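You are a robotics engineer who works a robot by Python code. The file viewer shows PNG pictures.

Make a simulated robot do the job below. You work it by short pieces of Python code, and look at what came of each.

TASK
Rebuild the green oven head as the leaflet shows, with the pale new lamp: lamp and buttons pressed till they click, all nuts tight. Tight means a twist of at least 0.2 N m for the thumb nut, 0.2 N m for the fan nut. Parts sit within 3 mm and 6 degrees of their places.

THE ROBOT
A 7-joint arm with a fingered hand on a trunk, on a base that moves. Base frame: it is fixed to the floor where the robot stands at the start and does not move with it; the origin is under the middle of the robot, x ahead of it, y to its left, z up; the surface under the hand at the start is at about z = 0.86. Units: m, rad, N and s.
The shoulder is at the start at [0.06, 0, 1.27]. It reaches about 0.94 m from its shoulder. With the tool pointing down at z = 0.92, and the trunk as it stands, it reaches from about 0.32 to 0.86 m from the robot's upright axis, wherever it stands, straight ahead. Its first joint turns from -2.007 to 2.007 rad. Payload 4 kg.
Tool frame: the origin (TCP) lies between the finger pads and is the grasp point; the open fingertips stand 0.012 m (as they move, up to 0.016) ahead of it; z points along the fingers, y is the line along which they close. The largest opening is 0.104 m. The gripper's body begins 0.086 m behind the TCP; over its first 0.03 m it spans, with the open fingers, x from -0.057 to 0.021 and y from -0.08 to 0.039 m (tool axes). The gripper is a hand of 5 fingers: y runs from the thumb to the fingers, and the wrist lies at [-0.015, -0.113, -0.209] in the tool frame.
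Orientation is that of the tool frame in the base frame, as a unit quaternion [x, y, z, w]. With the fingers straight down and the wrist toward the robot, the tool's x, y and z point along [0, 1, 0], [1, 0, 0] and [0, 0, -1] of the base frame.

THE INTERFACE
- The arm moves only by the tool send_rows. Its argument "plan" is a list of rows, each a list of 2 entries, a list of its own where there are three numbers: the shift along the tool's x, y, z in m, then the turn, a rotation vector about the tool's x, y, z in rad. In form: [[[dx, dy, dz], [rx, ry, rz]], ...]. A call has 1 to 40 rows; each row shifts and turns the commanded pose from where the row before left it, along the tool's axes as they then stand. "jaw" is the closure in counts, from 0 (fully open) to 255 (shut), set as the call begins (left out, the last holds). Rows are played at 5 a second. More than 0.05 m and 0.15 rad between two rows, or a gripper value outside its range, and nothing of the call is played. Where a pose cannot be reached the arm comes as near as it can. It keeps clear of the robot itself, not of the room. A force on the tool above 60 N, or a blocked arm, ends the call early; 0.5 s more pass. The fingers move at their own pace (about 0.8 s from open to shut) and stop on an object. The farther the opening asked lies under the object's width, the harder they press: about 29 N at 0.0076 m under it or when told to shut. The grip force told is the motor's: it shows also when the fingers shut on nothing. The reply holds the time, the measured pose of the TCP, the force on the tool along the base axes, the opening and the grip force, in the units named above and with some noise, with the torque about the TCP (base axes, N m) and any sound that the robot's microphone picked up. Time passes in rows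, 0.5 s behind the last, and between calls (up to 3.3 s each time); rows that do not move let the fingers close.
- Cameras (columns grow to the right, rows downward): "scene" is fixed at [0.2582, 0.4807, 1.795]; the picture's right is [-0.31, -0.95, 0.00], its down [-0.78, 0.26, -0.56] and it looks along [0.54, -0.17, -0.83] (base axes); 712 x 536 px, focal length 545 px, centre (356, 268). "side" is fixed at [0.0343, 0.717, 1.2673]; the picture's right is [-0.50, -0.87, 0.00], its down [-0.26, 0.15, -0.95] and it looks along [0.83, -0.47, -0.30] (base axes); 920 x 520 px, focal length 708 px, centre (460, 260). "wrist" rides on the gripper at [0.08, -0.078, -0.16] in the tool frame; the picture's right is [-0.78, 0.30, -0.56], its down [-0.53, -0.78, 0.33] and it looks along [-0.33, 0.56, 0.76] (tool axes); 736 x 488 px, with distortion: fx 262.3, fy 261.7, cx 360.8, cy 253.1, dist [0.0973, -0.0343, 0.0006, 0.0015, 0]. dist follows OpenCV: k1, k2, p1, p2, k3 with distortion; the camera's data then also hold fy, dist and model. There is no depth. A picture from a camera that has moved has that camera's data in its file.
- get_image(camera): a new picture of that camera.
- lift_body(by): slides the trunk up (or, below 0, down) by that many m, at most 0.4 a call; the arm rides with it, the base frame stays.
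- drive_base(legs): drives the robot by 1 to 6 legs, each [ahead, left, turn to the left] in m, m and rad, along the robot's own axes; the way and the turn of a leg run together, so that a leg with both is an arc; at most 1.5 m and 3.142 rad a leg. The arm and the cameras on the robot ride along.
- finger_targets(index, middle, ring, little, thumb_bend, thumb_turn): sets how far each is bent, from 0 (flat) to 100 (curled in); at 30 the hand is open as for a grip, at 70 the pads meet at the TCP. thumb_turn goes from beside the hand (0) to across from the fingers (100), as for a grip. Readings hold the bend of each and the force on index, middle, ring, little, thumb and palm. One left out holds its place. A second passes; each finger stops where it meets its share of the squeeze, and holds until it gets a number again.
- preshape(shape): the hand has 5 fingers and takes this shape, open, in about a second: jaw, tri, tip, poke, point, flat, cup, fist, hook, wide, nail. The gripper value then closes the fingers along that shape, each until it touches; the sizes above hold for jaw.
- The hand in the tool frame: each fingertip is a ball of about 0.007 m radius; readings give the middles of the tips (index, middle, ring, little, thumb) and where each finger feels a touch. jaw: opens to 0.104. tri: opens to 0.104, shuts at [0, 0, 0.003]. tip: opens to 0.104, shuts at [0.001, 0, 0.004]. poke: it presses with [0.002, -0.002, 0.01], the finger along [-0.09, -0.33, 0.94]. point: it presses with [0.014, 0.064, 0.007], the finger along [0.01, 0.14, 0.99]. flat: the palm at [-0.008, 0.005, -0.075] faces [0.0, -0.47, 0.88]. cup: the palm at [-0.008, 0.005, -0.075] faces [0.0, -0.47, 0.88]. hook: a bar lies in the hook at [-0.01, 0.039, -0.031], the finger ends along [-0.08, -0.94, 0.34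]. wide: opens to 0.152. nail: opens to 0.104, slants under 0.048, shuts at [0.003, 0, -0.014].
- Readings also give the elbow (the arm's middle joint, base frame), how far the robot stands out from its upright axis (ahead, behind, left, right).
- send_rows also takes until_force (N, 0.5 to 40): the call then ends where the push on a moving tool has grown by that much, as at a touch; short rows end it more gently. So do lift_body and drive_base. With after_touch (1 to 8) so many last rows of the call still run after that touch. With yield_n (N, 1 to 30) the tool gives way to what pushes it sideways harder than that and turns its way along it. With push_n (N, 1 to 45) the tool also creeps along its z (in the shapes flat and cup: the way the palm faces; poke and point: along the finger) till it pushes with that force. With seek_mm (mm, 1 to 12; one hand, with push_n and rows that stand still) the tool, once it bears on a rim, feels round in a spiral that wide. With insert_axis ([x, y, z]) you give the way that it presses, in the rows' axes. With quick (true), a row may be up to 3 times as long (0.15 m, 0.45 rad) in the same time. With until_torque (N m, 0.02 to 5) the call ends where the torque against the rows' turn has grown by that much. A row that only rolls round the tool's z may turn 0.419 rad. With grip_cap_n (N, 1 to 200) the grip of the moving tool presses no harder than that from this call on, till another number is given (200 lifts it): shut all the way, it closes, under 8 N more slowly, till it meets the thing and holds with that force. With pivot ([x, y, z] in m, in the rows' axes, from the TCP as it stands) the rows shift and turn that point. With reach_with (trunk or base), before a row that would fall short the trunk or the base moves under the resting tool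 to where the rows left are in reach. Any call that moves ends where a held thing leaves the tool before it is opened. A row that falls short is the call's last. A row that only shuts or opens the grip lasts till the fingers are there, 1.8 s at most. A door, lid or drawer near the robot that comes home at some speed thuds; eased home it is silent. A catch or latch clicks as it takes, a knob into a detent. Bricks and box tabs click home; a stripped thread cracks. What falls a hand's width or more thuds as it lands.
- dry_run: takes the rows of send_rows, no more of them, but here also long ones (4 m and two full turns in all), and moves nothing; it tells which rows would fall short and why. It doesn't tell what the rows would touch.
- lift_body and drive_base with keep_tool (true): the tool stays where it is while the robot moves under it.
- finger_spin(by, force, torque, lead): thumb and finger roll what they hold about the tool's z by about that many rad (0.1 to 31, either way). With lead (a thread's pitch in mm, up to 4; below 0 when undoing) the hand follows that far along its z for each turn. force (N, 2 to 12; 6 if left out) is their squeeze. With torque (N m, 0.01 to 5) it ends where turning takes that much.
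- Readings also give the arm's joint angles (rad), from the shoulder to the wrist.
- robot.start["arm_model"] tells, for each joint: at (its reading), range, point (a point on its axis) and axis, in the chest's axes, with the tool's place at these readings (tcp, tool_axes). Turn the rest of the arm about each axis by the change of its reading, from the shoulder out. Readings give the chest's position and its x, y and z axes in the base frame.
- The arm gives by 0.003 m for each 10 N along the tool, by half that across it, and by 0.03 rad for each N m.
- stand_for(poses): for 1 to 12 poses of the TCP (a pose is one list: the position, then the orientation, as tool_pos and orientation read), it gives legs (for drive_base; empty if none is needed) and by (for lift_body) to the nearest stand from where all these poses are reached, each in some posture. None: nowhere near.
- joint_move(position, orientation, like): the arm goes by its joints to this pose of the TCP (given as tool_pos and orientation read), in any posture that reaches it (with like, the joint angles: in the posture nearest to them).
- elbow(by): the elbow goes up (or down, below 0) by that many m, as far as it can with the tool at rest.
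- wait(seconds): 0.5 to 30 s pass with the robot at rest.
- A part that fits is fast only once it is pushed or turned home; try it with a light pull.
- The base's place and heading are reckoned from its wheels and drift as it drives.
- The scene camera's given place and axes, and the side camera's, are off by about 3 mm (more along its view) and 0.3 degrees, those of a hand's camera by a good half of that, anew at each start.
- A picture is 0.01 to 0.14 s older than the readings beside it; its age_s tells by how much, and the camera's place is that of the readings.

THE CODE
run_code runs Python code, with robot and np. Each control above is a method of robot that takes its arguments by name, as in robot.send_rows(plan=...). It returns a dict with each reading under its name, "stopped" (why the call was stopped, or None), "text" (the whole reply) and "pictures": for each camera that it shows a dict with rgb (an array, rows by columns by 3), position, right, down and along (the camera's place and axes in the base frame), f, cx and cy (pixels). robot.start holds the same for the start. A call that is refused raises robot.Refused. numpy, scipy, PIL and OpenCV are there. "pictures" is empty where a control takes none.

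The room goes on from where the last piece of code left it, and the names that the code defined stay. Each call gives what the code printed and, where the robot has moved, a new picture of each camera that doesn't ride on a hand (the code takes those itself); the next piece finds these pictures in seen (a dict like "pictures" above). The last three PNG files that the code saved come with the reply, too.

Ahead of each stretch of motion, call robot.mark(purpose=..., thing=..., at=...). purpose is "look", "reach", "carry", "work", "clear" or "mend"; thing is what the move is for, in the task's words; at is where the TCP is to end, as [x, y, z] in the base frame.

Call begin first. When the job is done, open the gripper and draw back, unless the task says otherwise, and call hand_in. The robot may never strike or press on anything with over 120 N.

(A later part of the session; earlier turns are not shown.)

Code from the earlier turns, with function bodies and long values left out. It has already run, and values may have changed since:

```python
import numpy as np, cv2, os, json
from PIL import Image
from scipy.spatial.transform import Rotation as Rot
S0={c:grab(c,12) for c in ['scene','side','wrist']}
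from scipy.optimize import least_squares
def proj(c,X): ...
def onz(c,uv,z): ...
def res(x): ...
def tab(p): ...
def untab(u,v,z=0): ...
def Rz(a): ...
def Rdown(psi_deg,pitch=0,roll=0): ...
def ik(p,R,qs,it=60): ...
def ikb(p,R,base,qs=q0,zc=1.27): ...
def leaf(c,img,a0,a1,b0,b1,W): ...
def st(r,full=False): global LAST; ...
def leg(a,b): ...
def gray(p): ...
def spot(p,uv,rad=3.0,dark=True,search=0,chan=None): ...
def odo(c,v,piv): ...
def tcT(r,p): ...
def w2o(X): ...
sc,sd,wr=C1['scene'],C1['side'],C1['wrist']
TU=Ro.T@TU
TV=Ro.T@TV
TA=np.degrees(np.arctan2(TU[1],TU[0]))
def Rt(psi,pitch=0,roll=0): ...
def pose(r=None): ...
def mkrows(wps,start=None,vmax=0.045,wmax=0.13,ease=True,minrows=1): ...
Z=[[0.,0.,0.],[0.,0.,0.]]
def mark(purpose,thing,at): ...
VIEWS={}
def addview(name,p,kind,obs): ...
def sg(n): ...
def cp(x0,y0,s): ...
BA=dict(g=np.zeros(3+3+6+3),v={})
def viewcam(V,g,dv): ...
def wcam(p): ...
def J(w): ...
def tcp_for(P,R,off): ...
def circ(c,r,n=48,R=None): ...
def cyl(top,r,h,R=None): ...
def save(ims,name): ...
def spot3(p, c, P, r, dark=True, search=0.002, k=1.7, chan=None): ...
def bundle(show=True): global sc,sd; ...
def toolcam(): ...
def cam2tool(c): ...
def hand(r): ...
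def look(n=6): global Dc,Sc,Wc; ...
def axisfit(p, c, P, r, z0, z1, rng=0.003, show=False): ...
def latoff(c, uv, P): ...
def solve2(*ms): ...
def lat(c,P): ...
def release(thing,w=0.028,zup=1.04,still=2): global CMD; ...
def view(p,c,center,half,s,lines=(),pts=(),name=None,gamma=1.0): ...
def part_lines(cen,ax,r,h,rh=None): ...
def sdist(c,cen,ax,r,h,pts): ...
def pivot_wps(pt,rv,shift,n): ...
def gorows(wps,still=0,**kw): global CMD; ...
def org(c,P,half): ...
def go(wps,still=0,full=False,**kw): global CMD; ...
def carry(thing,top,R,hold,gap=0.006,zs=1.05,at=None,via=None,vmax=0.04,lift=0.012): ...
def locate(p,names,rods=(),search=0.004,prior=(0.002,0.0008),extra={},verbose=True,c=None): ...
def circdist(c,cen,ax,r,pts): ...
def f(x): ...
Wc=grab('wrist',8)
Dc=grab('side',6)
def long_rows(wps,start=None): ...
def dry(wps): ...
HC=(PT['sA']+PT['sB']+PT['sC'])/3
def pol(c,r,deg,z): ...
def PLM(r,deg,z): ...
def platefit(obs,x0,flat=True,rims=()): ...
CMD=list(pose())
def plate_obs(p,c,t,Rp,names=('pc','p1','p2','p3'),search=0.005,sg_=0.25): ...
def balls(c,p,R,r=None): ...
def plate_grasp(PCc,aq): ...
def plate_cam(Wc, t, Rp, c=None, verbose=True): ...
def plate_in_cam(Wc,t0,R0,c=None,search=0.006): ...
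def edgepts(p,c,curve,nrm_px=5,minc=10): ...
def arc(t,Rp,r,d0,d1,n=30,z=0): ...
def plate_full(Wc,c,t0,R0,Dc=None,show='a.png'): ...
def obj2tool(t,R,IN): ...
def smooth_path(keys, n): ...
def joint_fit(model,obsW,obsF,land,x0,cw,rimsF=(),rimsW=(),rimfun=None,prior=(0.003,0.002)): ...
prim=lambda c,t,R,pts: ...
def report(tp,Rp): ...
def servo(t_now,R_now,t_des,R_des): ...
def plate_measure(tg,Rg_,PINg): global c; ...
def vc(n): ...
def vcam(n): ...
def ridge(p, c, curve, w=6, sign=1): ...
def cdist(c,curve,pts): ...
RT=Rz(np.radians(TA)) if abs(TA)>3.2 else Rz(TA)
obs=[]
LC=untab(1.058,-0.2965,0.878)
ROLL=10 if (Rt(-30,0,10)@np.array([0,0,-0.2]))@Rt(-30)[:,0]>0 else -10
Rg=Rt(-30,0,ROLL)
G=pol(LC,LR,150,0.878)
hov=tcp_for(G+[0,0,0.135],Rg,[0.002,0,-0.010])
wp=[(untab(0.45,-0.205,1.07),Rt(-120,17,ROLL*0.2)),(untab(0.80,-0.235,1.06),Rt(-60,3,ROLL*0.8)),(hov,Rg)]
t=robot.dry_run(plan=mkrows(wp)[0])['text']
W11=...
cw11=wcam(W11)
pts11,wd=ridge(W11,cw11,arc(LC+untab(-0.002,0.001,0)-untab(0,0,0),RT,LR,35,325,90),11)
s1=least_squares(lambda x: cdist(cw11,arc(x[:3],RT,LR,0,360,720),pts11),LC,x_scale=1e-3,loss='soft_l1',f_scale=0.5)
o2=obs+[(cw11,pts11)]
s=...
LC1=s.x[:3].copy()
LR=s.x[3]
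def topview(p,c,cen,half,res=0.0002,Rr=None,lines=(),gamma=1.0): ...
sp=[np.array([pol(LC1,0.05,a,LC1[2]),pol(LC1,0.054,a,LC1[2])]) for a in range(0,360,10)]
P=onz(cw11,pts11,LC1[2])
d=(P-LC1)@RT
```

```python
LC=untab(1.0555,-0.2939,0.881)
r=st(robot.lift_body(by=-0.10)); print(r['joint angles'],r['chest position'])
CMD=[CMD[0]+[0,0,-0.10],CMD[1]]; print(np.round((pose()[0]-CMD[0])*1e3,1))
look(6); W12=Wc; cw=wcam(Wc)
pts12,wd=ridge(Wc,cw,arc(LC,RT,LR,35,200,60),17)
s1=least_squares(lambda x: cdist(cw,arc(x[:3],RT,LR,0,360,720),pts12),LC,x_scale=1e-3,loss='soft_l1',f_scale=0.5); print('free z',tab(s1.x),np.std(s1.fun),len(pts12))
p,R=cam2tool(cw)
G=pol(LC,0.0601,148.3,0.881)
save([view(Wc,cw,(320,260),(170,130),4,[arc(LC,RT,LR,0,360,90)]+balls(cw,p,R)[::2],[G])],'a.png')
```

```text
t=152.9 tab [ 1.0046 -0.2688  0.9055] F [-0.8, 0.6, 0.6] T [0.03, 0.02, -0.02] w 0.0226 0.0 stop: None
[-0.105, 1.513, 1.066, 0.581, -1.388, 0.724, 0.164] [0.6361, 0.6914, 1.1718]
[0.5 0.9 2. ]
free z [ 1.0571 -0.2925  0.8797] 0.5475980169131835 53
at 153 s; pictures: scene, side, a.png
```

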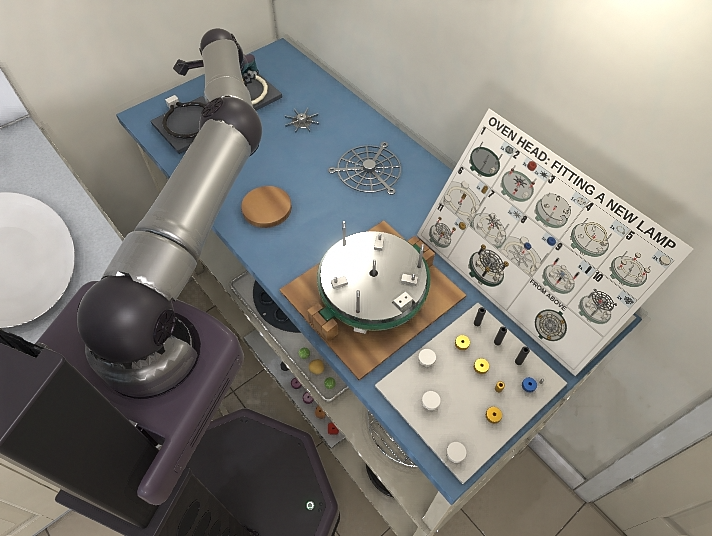

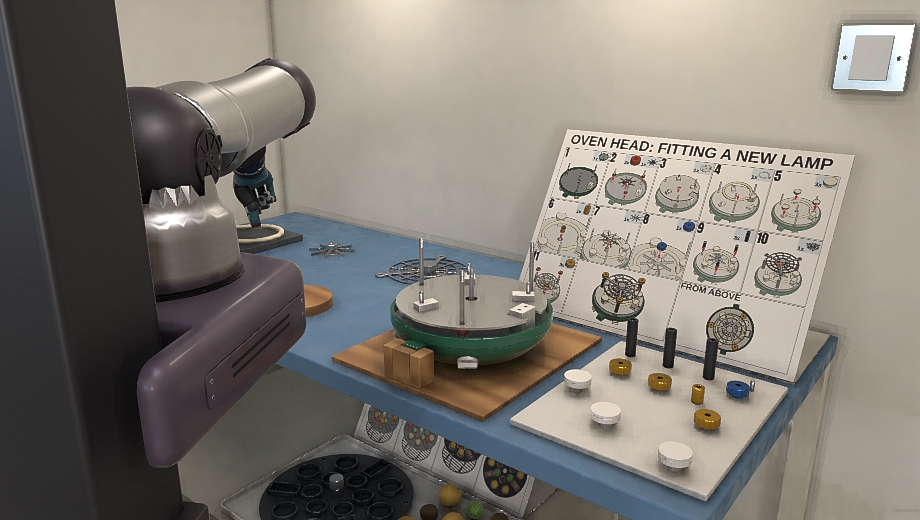

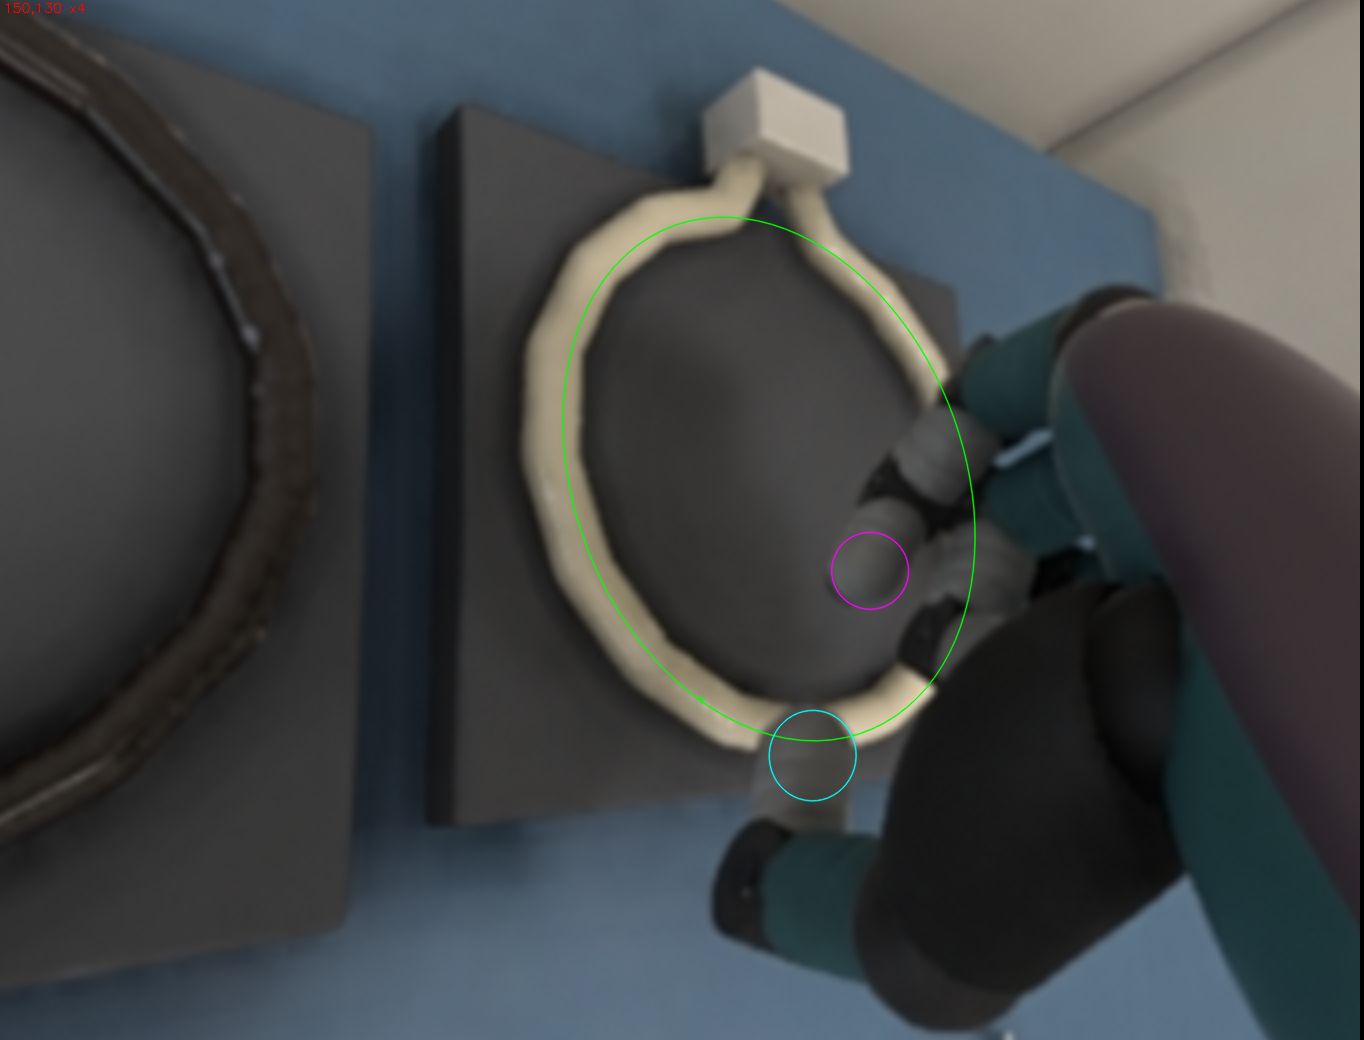

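```python
L1=s1.x.copy()
pts12=np.vstack([ridge(Wc,cw,arc(L1,RT,LR,35,140,50),14)[0],ridge(Wc,cw,arc(L1,RT,LR,178,188,5),12)[0],ridge(Wc,cw,arc(L1,RT,LR,290,325,20),9)[0]])
s1=least_squares(lambda x: cdist(cw,arc(x[:3],RT,0.0604,0,360,720),pts12),L1,x_scale=1e-3,loss='soft_l1',f_scale=0.5); print('free z',tab(s1.x),np.std(s1.fun),len(pts12))
L1=s1.x.copy(); G=pol(L1,0.0601,148.3,L1[2]); Rg=Rt(-31.7,0,ROLL); PIN=np.array([0.0024,-0.0005,-0.0148])
pc_,Rc_=cam2tool(cw)
tgt=CMD[0]+(tcp_for(G+[0,0,0.004],Rg,PIN)-pc_); print(tab(tgt),tab(CMD[0]),tab(pc_))
mark('reach','pale new lamp',tgt)
wp=[(tgt+[0,0,0.016],Rg,0.008),(tgt+[0,0,0.004],Rg,0.005),(tgt-[0,0,0.005],Rg,0.002)]
r=go(wp,until_force=3); hand(r)
look(6); cw=wcam(Wc); p,R=cam2tool(cw)
save([view(Wc,cw,(350,260),(130,130),4,[arc(L1,RT,LR,0,360,90)]+balls(cw,p,R)[::2],[G]),view(Dc,sd,G+[0,0,0.02],(45,45),9)],'a.png')
```

```text
free z [ 1.0567 -0.2919  0.8808] 0.6122810056832076 67
[ 1.0015 -0.2656  0.8687] [ 1.0038 -0.2695  0.9035] [ 1.0056 -0.2687  0.9055]
t=156.2 tab [ 1.0034 -0.2657  0.8689] F [0.5, 1.7, 1.2] T [0.01, -0.01, 0.01] w 0.0226 0.1 stop: stopped in row 11: the force on the tool changed by as much as was asked; the commanded pose now lies on the row's line, as far along as the tool got
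   rows 11 err mm [1.9 0.6 5.2] rot [-0.004 -0.005  0.001] q [-0.117, 1.557, 1.007, 0.586, -1.412, 0.663, 0.241] []
   tips [[1.8, 17.4, -13.8], [-8.4, -4.0, -46.8], [2.2, -19.0, -14.8]] ff [1.9, 0.0, 0.1, 0.0, 0.0, 0.0] touch [[0.0053, 0.0137, -0.0073], None, None, None, None] []
at 156 s; pictures: scene, side, a.png
```

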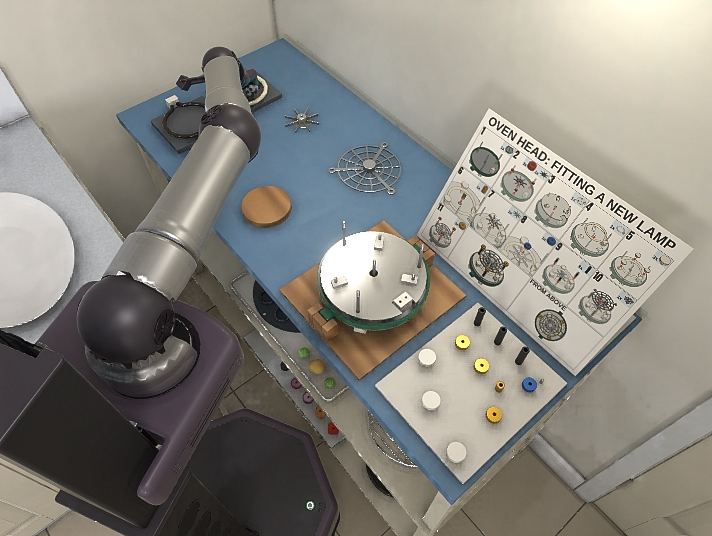

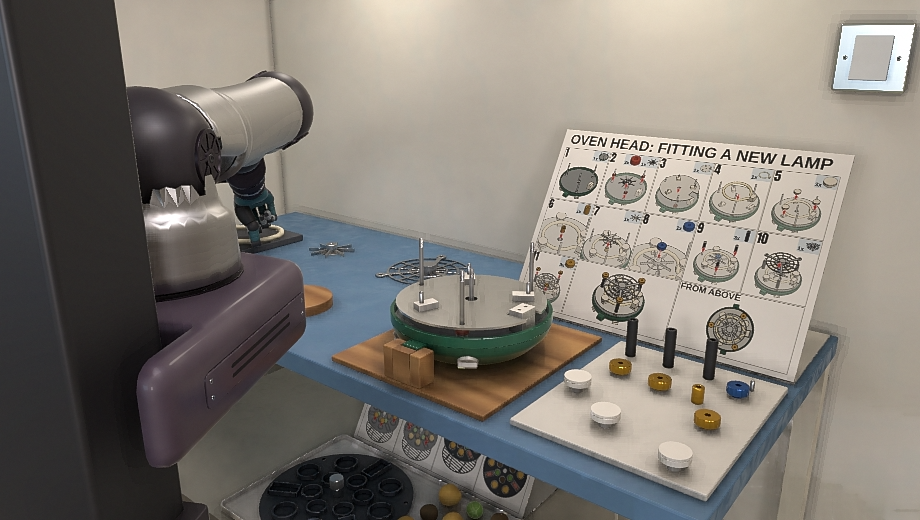

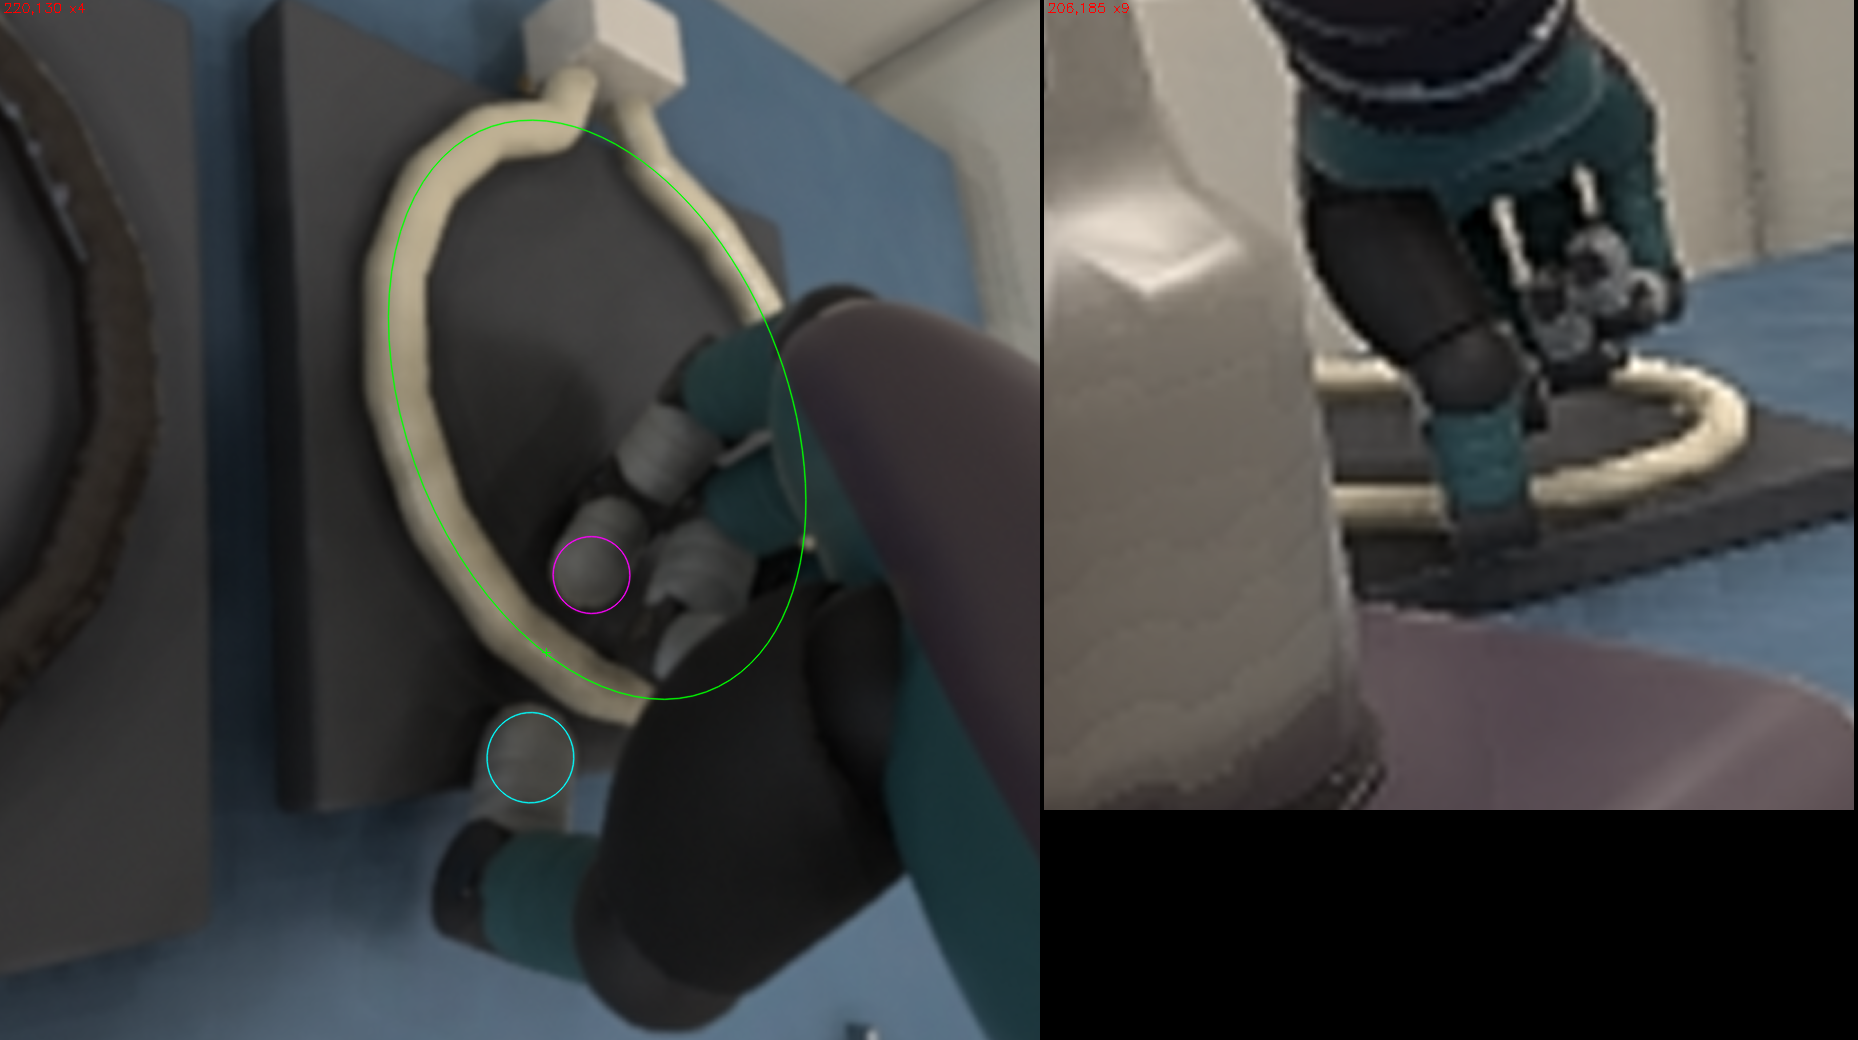

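```python
r=st(robot.send_rows(plan=[Z]*4,jaw=255,grip_cap_n=22,push_n=3)); hand(r)
CMD=[pose()[0],CMD[1]]
look(4); W13=Wc
mark('carry','pale new lamp',tcp_for(pol(HC,0.0601,-31.7,0.955),Rt(-211.7,0,ROLL),PIN))
p0=CMD[0].copy()
r=gorows([(p0+[0,0,0.004],None),(p0+[0,0,0.011],None),(p0+[0,0,0.019],None),(p0+[0,0,0.025],None)],still=2); hand(r)
look(6); W14=Wc; cw=wcam(Wc); p,R=cam2tool(cw)
save([view(W13,wcam(W13),(350,240),(110,130),3.5),view(Wc,cw,(350,240),(110,130),3.5,balls(cw,p,R)[::2])],'a.png')
save([view(Dc,sd,G+[0,0,0.02],(45,45),9)],'b.png')
```

```text
t=158.2 tab [ 1.0015 -0.2659  0.8685] F [0.2, 0.3, 2.6] T [0.09, -0.09, -0.05] w 0.0037 22.0 stop: None
   tips [[3.8, 6.5, -13.9], [-7.6, -3.8, -56.1], [3.7, -9.6, -14.9]] ff [23.5, 0.1, 0.0, 0.1, 19.8, 0.1] touch [[0.0032, 0.0034, -0.0106], None, None, None, [0.0026, -0.0051, -0.0129]] []
t=159.6 tab [ 1.0025 -0.2634  0.8904] F [0.6, 0.1, -0.8] T [-0.02, 0.03, -0.01] w 0.0039 9.9 stop: None
   err mm [ 0.   2.8 -3.1] rot [-0.003 -0.002  0.002] q [-0.106, 1.511, 1.007, 0.613, -1.391, 0.693, 0.241] []
   tips [[5.4, 7.2, -13.9], [-9.3, -2.6, -59.4], [3.5, -11.0, -15.7]] ff [7.2, 0.0, 0.0, 0.0, 7.5, 0.1] touch [[0.0032, 0.0022, -0.011], None, None, None, [0.0034, -0.0056, -0.0117]] []
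at 160 s; pictures: scene, side, a.png, b.png
```

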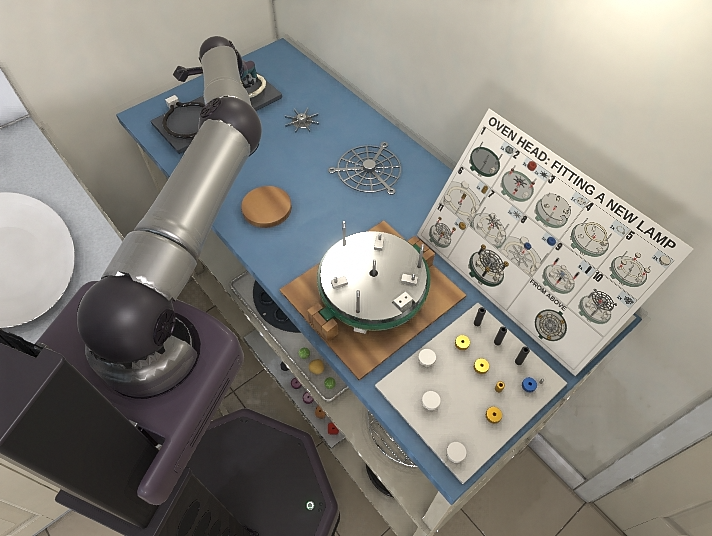

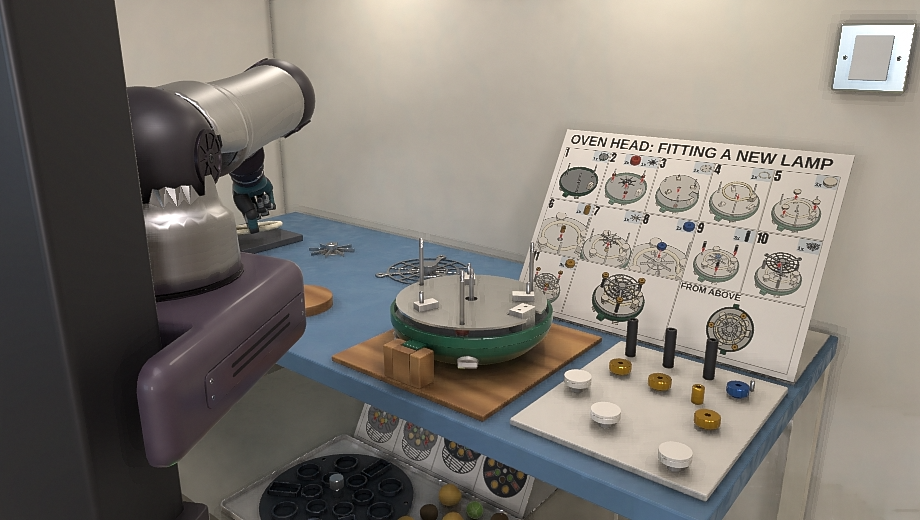

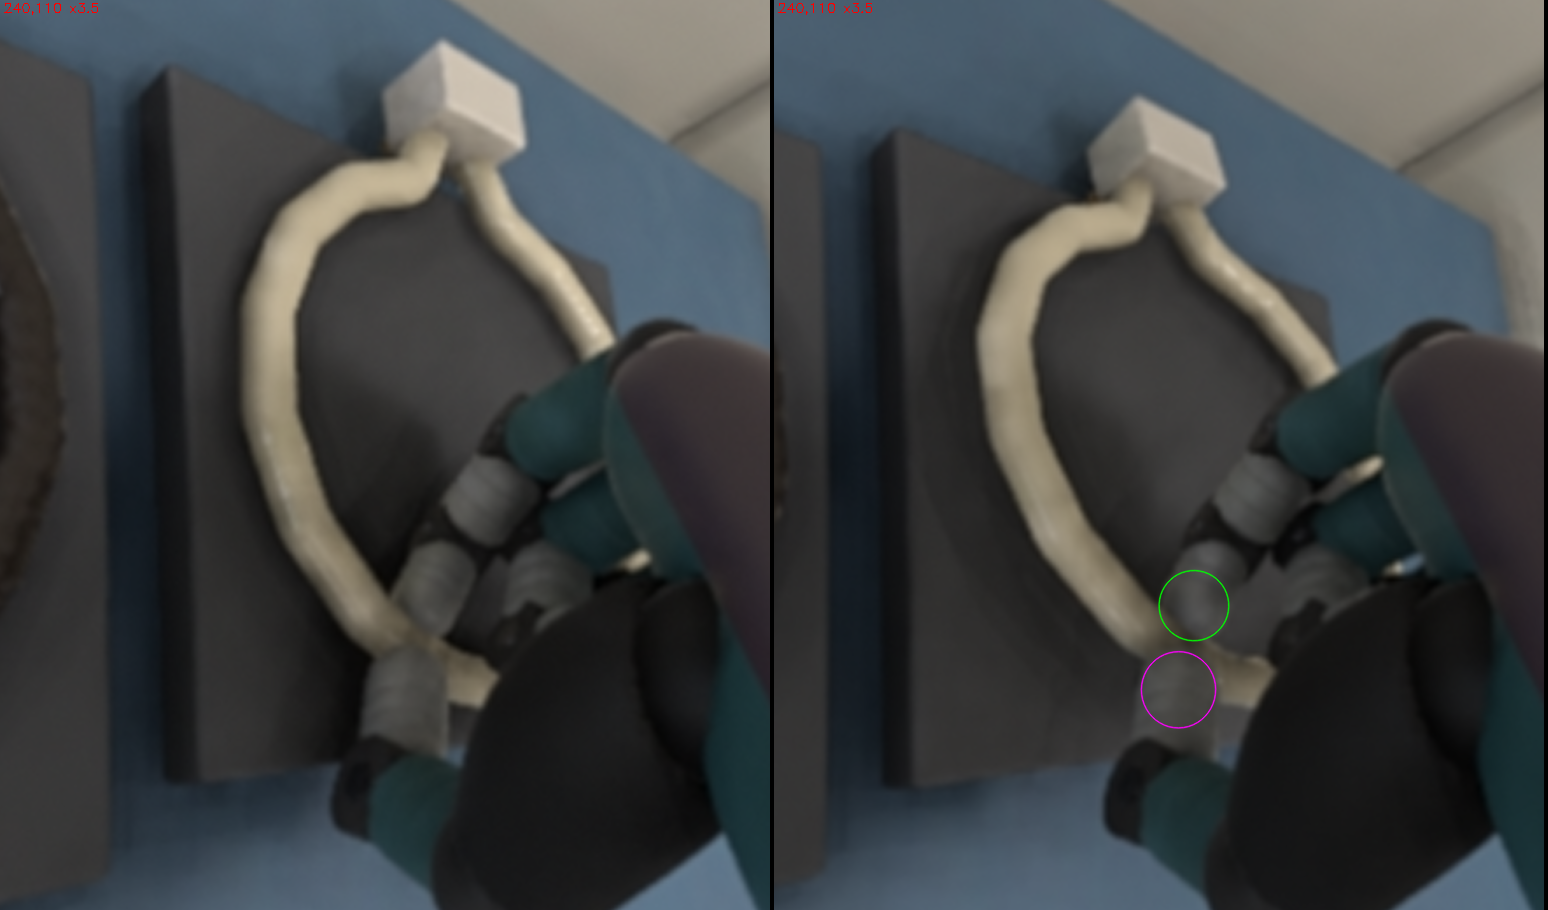

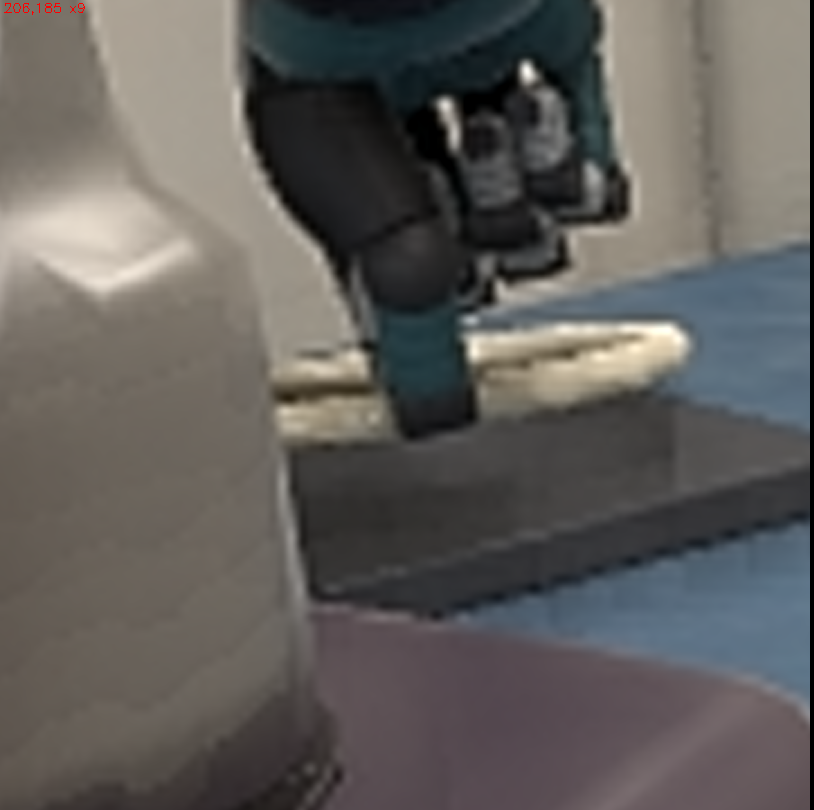

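```python
r=robot.wait(seconds=3); st(r,True)
def tiltR(x): return Rot.from_rotvec([x[0],x[1],0]).as_matrix()@RT
def ringfit(p,c,t0,x0,spans,it=2):
    x=np.r_[t0,x0]
    for k in range(it):
        pts=np.vstack([ridge(p,c,arc(x[:3],tiltR(x[3:]),0.0604,a,b,n),w)[0].reshape(-1,2) for a,b,n,w in spans])
        s=least_squares(lambda x: cdist(c,arc(x[:3],tiltR(x[3:]),0.0604,0,360,720),pts),x,x_scale=[1e-3]*3+[1e-2]*2,loss='soft_l1',f_scale=0.5); x=s.x
    return x,np.std(s.fun),pts
look(6); cw=wcam(Wc); p,R=cam2tool(cw)
ax=Rt(-31.7)[:,0]*-1
for sg in (1,-1):
    Q=Rot.from_rotvec(sg*0.19*ax).as_matrix(); print(sg,(Q@Rt(-31.7)[:,1])[2])
sg=1 if (Rot.from_rotvec(0.19*ax).as_matrix()@Rt(-31.7)[:,1])[2]<0 else -1
Q=Rot.from_rotvec(sg*0.19*ax).as_matrix(); Gt=p+R@np.array([0.004,-0.0017,-0.010]); t0=Gt+Q@(0.0601*Rt(-31.7)[:,1])
x,sd_,pts=ringfit(Wc,cw,t0,(sg*0.19*ax)[:2],[(35,135,50,15),(292,325,20,10)])
print(tab(x[:3]),np.degrees(x[3:]),sd_, 'grip pt in tool',R.T@(x[:3]+tiltR(x[3:])@(0.0601*np.array([np.cos(np.radians(148.3)),np.sin(np.radians(148.3)),0]))-p))
save([view(Wc,cw,(350,240),(110,130),3.5,[arc(x[:3],tiltR(x[3:]),0.0604,0,360,90)]),view(Wc,cw,(355,290),(35,38),12,balls(cw,p,R)[::2],gamma=0.6)],'a.png')
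```

```text
time: 162.6
tool_pos: [1.42, 0.4026, 0.8906]
orientation: [0.761, 0.643, -0.066, 0.059]
ft_force: [0.1, 0.2, -0.1]
mean force: [0.08, 0.05, -0.34]
wrist_torque: [0.0, 0.02, 0.0]
grip_width: 0.0039
finger_force: 9.7
shape: nail
bend: [75.0, 100.0, 100.0, 100.0, 50.0, 100.0]
finger forces: [8.1, 0.1, 0.0, 0.0, 8.1, 0.0]
fingertips: [[0.0038, 0.0071, -0.0134], [-0.0093, -0.0026, -0.0594], [-0.0246, -0.0037, -0.0656], [-0.037, -0.0049, -0.0705], [0.0035, -0.011, -0.0157]]
touch: [[0.003, 0.0039, -0.0103], -, -, -, [0.0032, -0.0057, -0.0125]]
joint angles: [-0.106, 1.511, 1.007, 0.613, -1.391, 0.693, 0.241]
elbow: [0.9728, 0.4599, 1.192]
trunk travel left (down, up): [-0.752, 0.238]
robot x, y, heading: [0.6341, 0.6925, -0.696]
stands out: [0.836, 0.276, 0.329, 0.276]
chest position: [0.6362, 0.6914, 1.1718]
chest axes: [[0.7705, -0.6374, -0.0025], [0.6374, 0.7705, -0.0013], [0.0028, -0.0006, 1.0]]
1 0.18885889497650057
-1 -0.18885889497650057
[ 1.0549 -0.2899  0.8926] [-3.43    9.6651] 0.3091937493811615 grip pt in tool [ 0.005  -0.0018 -0.0108]
at 163 s; pictures: scene, side, a.png
```

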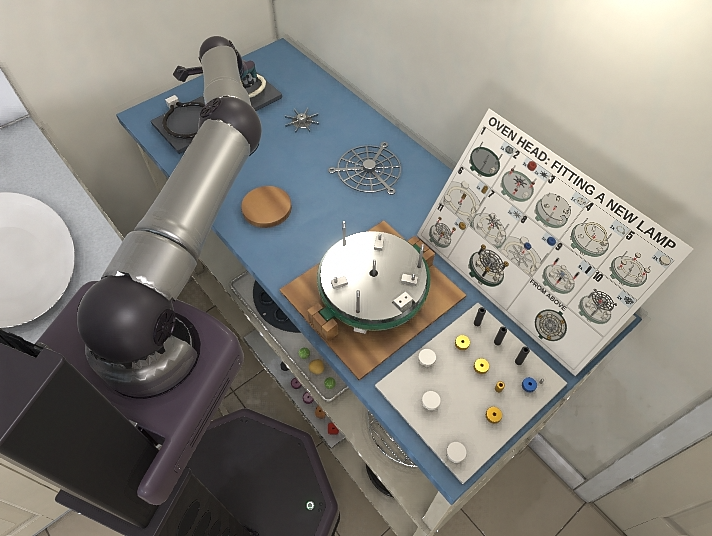

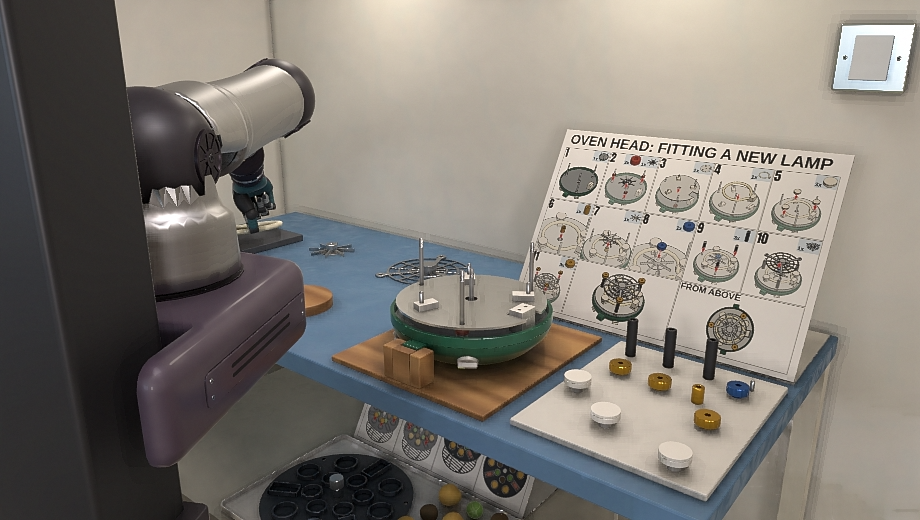

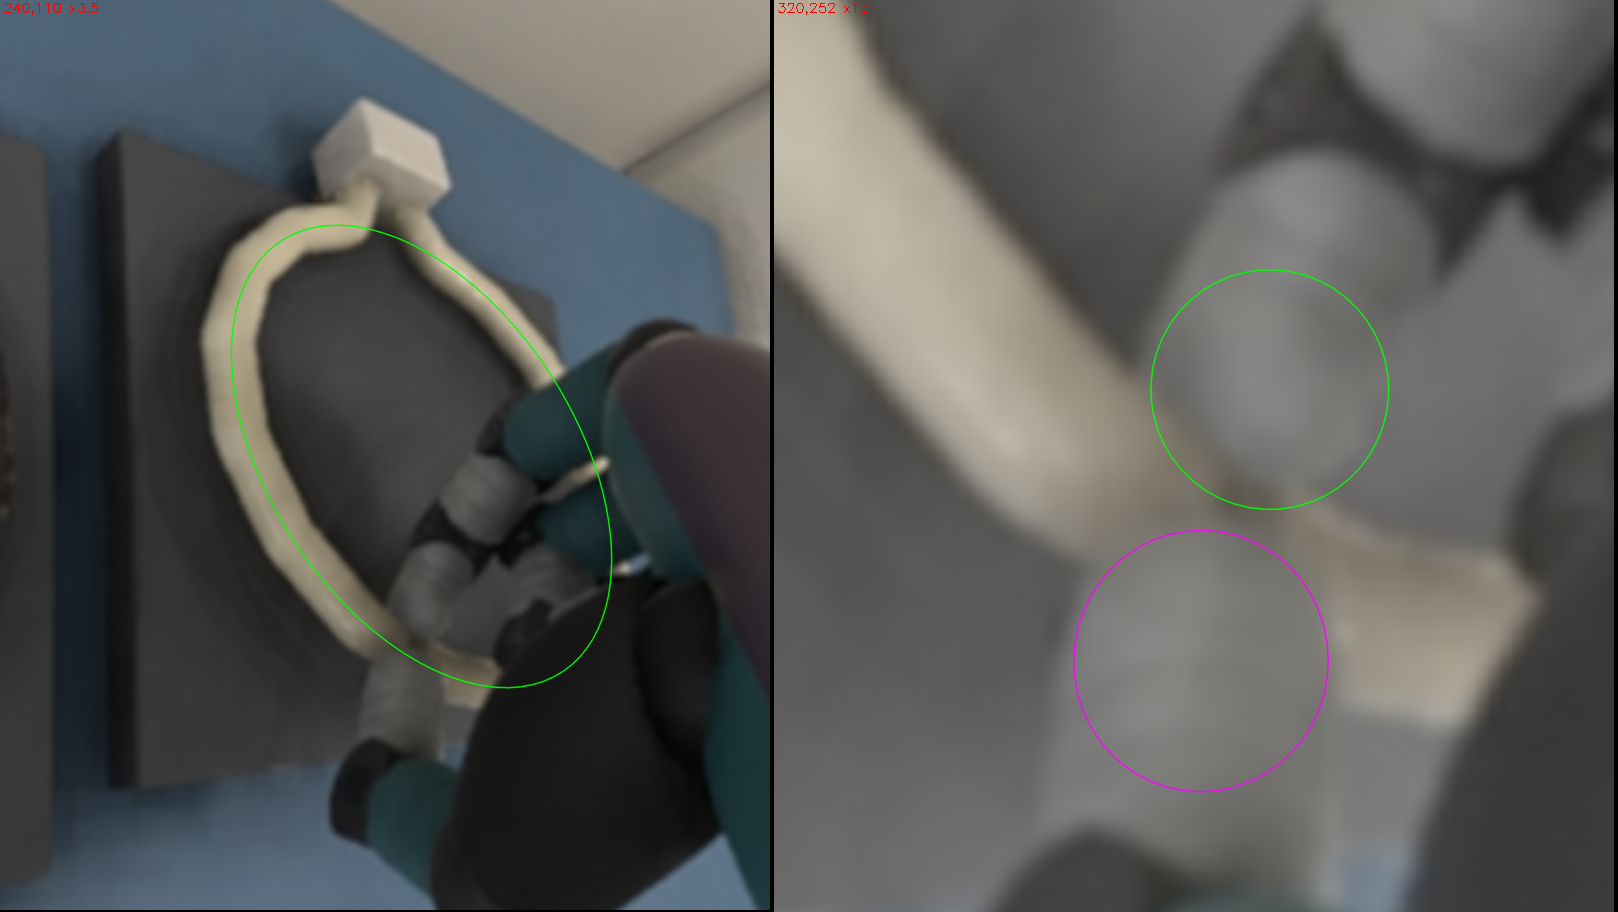

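```python
XL=x.copy(); W15=Wc; cw15=cw
cw12=wcam(W12); cw13=wcam(W13)
ims=[view(W12,cw12,(344,163),(26,22),12),view(W13,cw13,(370,142),(28,24),11),view(W15,cw15,(349,156),(28,24),11)]
save(ims,'a.png')
save([view(W12,cw12,(330,240),(90,110),4.5,gamma=0.6)],'b.png')
```

```text
at 163 s; pictures: a.png, b.png
```

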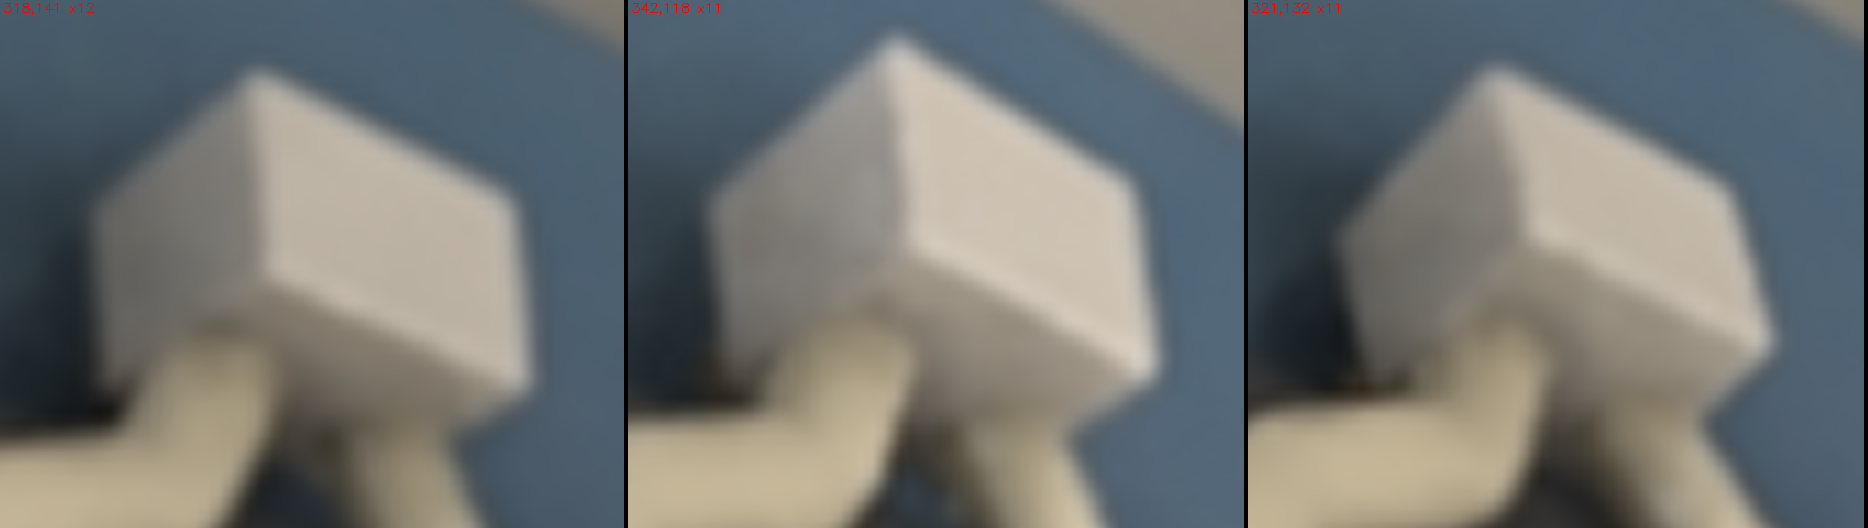

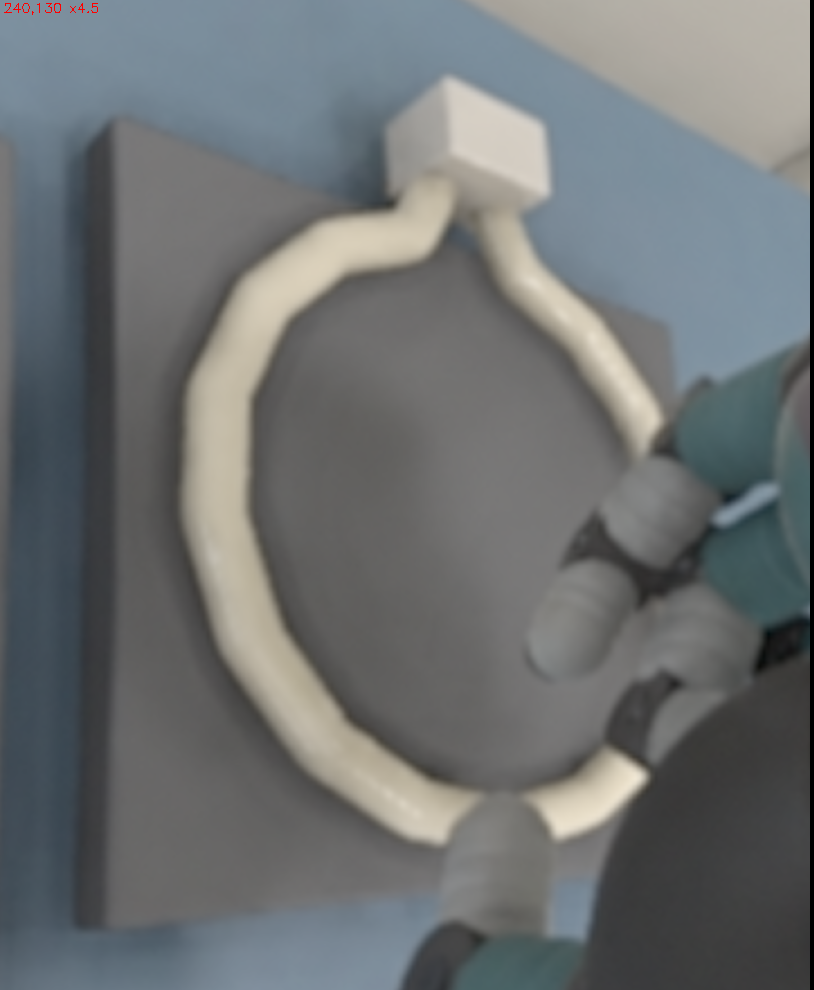

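```python
KN=['tol','tor','tir','til','bol','bil']  # top/bottom, outer/inner, left(+y)/right
def plugpts(m):
    ri,ro,hw,zb,zt=m
    return dict(tol=np.array([ro,hw,zt]),tor=np.array([ro,-hw,zt]),tir=np.array([ri,-hw,zt]),til=np.array([ri,hw,zt]),bol=np.array([ro,hw,zb]),bil=np.array([ri,hw,zb]),bor=np.array([ro,-hw,zb]),bir=np.array([ri,-hw,zb]))
f11=cp(262,178,14); f12=cp(318,141,12); f13=cp(342,118,11); f15=cp(321,132,11)
PO={'11':(cw11,dict(tol=f11(348,160),tor=f11(628,248),tir=f11(635,442),til=f11(343,358),bol=f11(213,265))),
    '12':(cw12,dict(tol=f12(252,62),tor=f12(514,192),tir=f12(534,393),til=f12(266,272),bol=f12(88,205),bil=f12(102,398))),
    '13':(cw13,dict(tol=f13(895-628,28),tor=f13(1133-628,178),tir=f13(1161-628,378),til=f13(905-628,240),bol=f13(706-628,200))),
    '15':(cw15,dict(tol=f15(1492-1248,58),tor=f15(1727-1248,183),tir=f15(1776-1248,350),til=f15(1532-1248,238),bol=f15(1335-1248,237)))}
x13,_,pts13=ringfit(W13,cw13,L1,[0,0],[(35,135,50,15),(292,325,20,10)])
print(tab(x13[:3]),np.degrees(x13[3:]))
RP_={'11':pts11,'12':pts12,'13':pts13,'15':pts}
def lampT(v): return v[:3],Rot.from_rotvec([v[4],v[5],0]).as_matrix()@Rz(v[3])@RT
def f(z):
    m=plugpts(z[:5]); out=[]
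    for i,k in enumerate(PO):
        v=z[5+6*i:11+6*i]; t,R=lampT(v); c,o=PO[k]
        out+=[(proj(c,t+R@m[n])-uv)/0.3 for n,uv in o.items()]+[cdist(c,arc(t,R,0.0604,0,360,720),RP_[k])/1.0]
        if k!='15': out.append(v[4:]/0.003)
        if k in('11','12'): out.append([(v[3]+0.005)/0.004])
    return np.concatenate(out)
z0=np.r_[0.072,0.09,0.013,-0.008,0.014,LC1,0,0,0,L1,0,0,0,x13[:3],0,0,0,XL[:3],0,XL[3:]]
s=least_squares(f,z0,x_scale=1e-3,loss='soft_l1'); print(s.x[:5]*1e3)
PLUG=s.x[:5].copy()
for i,k in enumerate(PO):
    v=s.x[5+6*i:11+6*i]; print(k,tab(v[:3]),np.degrees(v[3:]),[np.round(proj(PO[k][0],lampT(v)[0]+lampT(v)[1]@plugpts(PLUG)[n])-uv,1).tolist() for n,uv in PO[k][1].items()])
fb=cp(240,130,4.5)
for uv in [(118,117),(668,322),(108,928)]: print('pad',tab(onz(cw12,fb(*uv),L1[2]-0.005)))
t,R=lampT(s.x[-6:]); print({n:tab(t+R@P) for n,P in plugpts(PLUG).items() if n in('bil','bir')})
```

```text
[ 1.0552 -0.293   0.8804] [-0.5863 -0.8279]
[ 72.4914  90.3802  13.7359 -10.3896  11.4617]
11 [ 1.0556 -0.2935  0.8813] [-0.2976 -0.0075  0.0226] [[-0.3, 0.2], [-0.1, 0.3], [-0.2, -0.4], [0.2, 0.0], [0.5, -0.3]]
12 [ 1.0569 -0.2921  0.8806] [-0.3027 -0.0533 -0.1048] [[0.2, 0.0], [0.0, 0.3], [-0.2, -0.1], [0.3, 0.0], [-0.2, -0.2], [-0.4, 0.2]]
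13 [ 1.0541 -0.2918  0.8818] [-0.6033 -0.6191 -0.0154] [[-0.1, -0.0], [0.2, 0.1], [0.0, -0.1], [1.2, 0.1], [-0.3, -0.6]]
15 [ 1.0561 -0.2912  0.8908] [ 0.5081 -3.3057  8.9487] [[-0.2, 0.2], [0.1, 0.1], [-0.1, 0.0], [0.3, 0.1], [-0.2, -0.3]]
pad [ 1.1202 -0.2175  0.8758]
pad [ 1.1216 -0.3634  0.8758]
pad [ 0.9863 -0.2165  0.8758]
{'bil': array([ 1.1258, -0.2767,  0.8686]), 'bir': array([ 1.126 , -0.3042,  0.8684])}
at 163 s; pictures: none, as the robot has not moved
```

```python
save([topview(W11,cw11,untab(1.05,-0.2,0.881),0.1,0.00022,lines=[np.array([untab(0.96,v,0.881),untab(1.14,v,0.881)]) for v in (-0.19,-0.2,-0.21)],gamma=0.5)],'a.png')
```

```text
at 163 s; pictures: a.png
```

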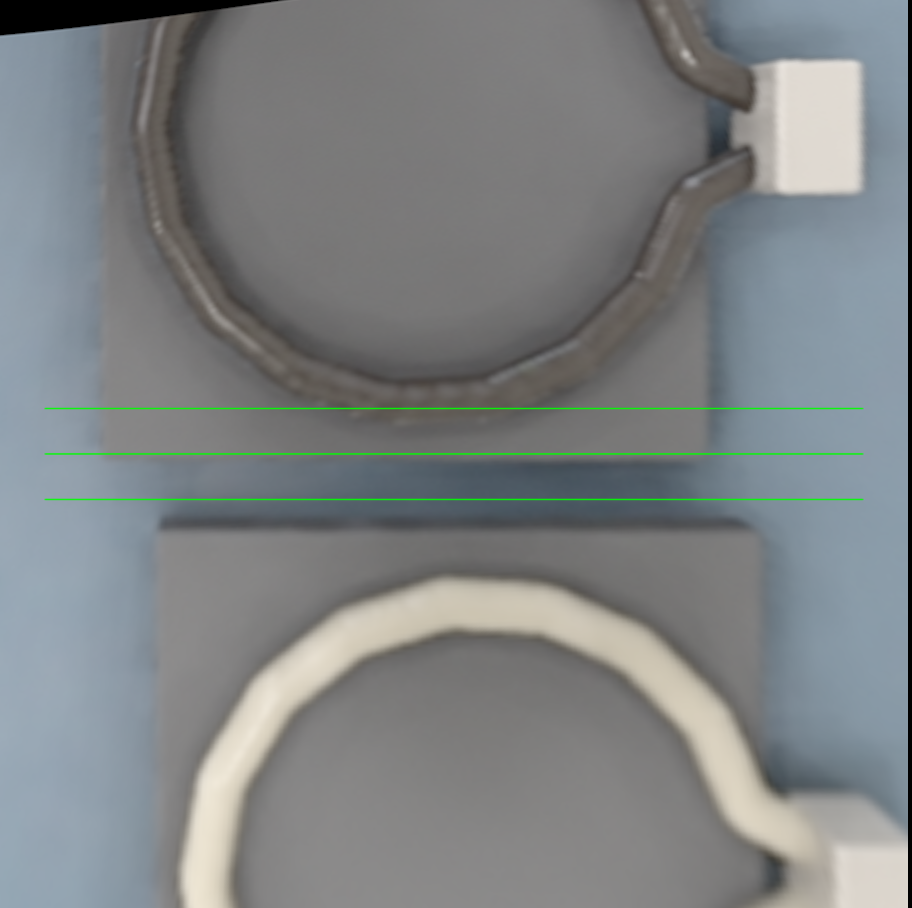

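```python
p0=CMD[0].copy(); R0=CMD[1].copy()
def tv(du,dv,dz=0): return du*TU+dv*TV+np.array([0,0,dz])
pm=pose()[0]; print(tab(p0),tab(pm))
d=tv(-0.0055,0.022)
tgt=p0+d+[0,0,-0.0225]
mark('mend','pale new lamp',tgt)
wp=[(p0+d*0.8+[0,0,-0.009],None,0.005),(p0+d+[0,0,-0.016],None,0.004),(tgt-[0,0,0.003],None,0.0025)]
r=go(wp,until_force=2.5); hand(r)
look(6); cw=wcam(Wc); p,R=cam2tool(cw)
x,sd_,pts=ringfit(Wc,cw,untab(1.051,-0.272,0.882),[0,0],[(35,135,50,16),(292,325,20,11)],it=3); print(tab(x[:3]),np.degrees(x[3:]),sd_)
save([view(Wc,cw,(330,240),(130,130),3.5,[arc(x[:3],tiltR(x[3:]),0.0604,0,360,90)],gamma=0.7)],'a.png')
```

```text
[ 1.0015 -0.2659  0.8935] [ 1.0026 -0.2635  0.8906]
t=165.3 tab [ 0.996  -0.2428  0.8711] F [0.0, 0.4, 0.1] T [0.01, -0.04, -0.02] w 0.0029 14.0 stop: stopped in row 11: the force on the tool changed by as much as was asked; the commanded pose now lies on the row's line, as far along as the tool got
   rows 11 err mm [-0.5  1.1  3.1] rot [-0.002 -0.003 -0.   ] q [-0.086, 1.487, 0.929, 0.749, -1.447, 0.634, 0.396] []
   tips [[7.0, 5.8, -14.3], [-9.3, -2.6, -59.4], [3.3, -12.7, -15.2]] ff [10.8, 0.0, 0.0, 0.0, 10.7, 0.1] touch [[0.0062, 0.0018, -0.0088], None, None, None, [0.0055, -0.0077, -0.0104]] []
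[ 1.0478 -0.2584  0.8858] [0.751  1.0846] 0.3655014559583861
at 165 s; pictures: scene, side, a.png
```

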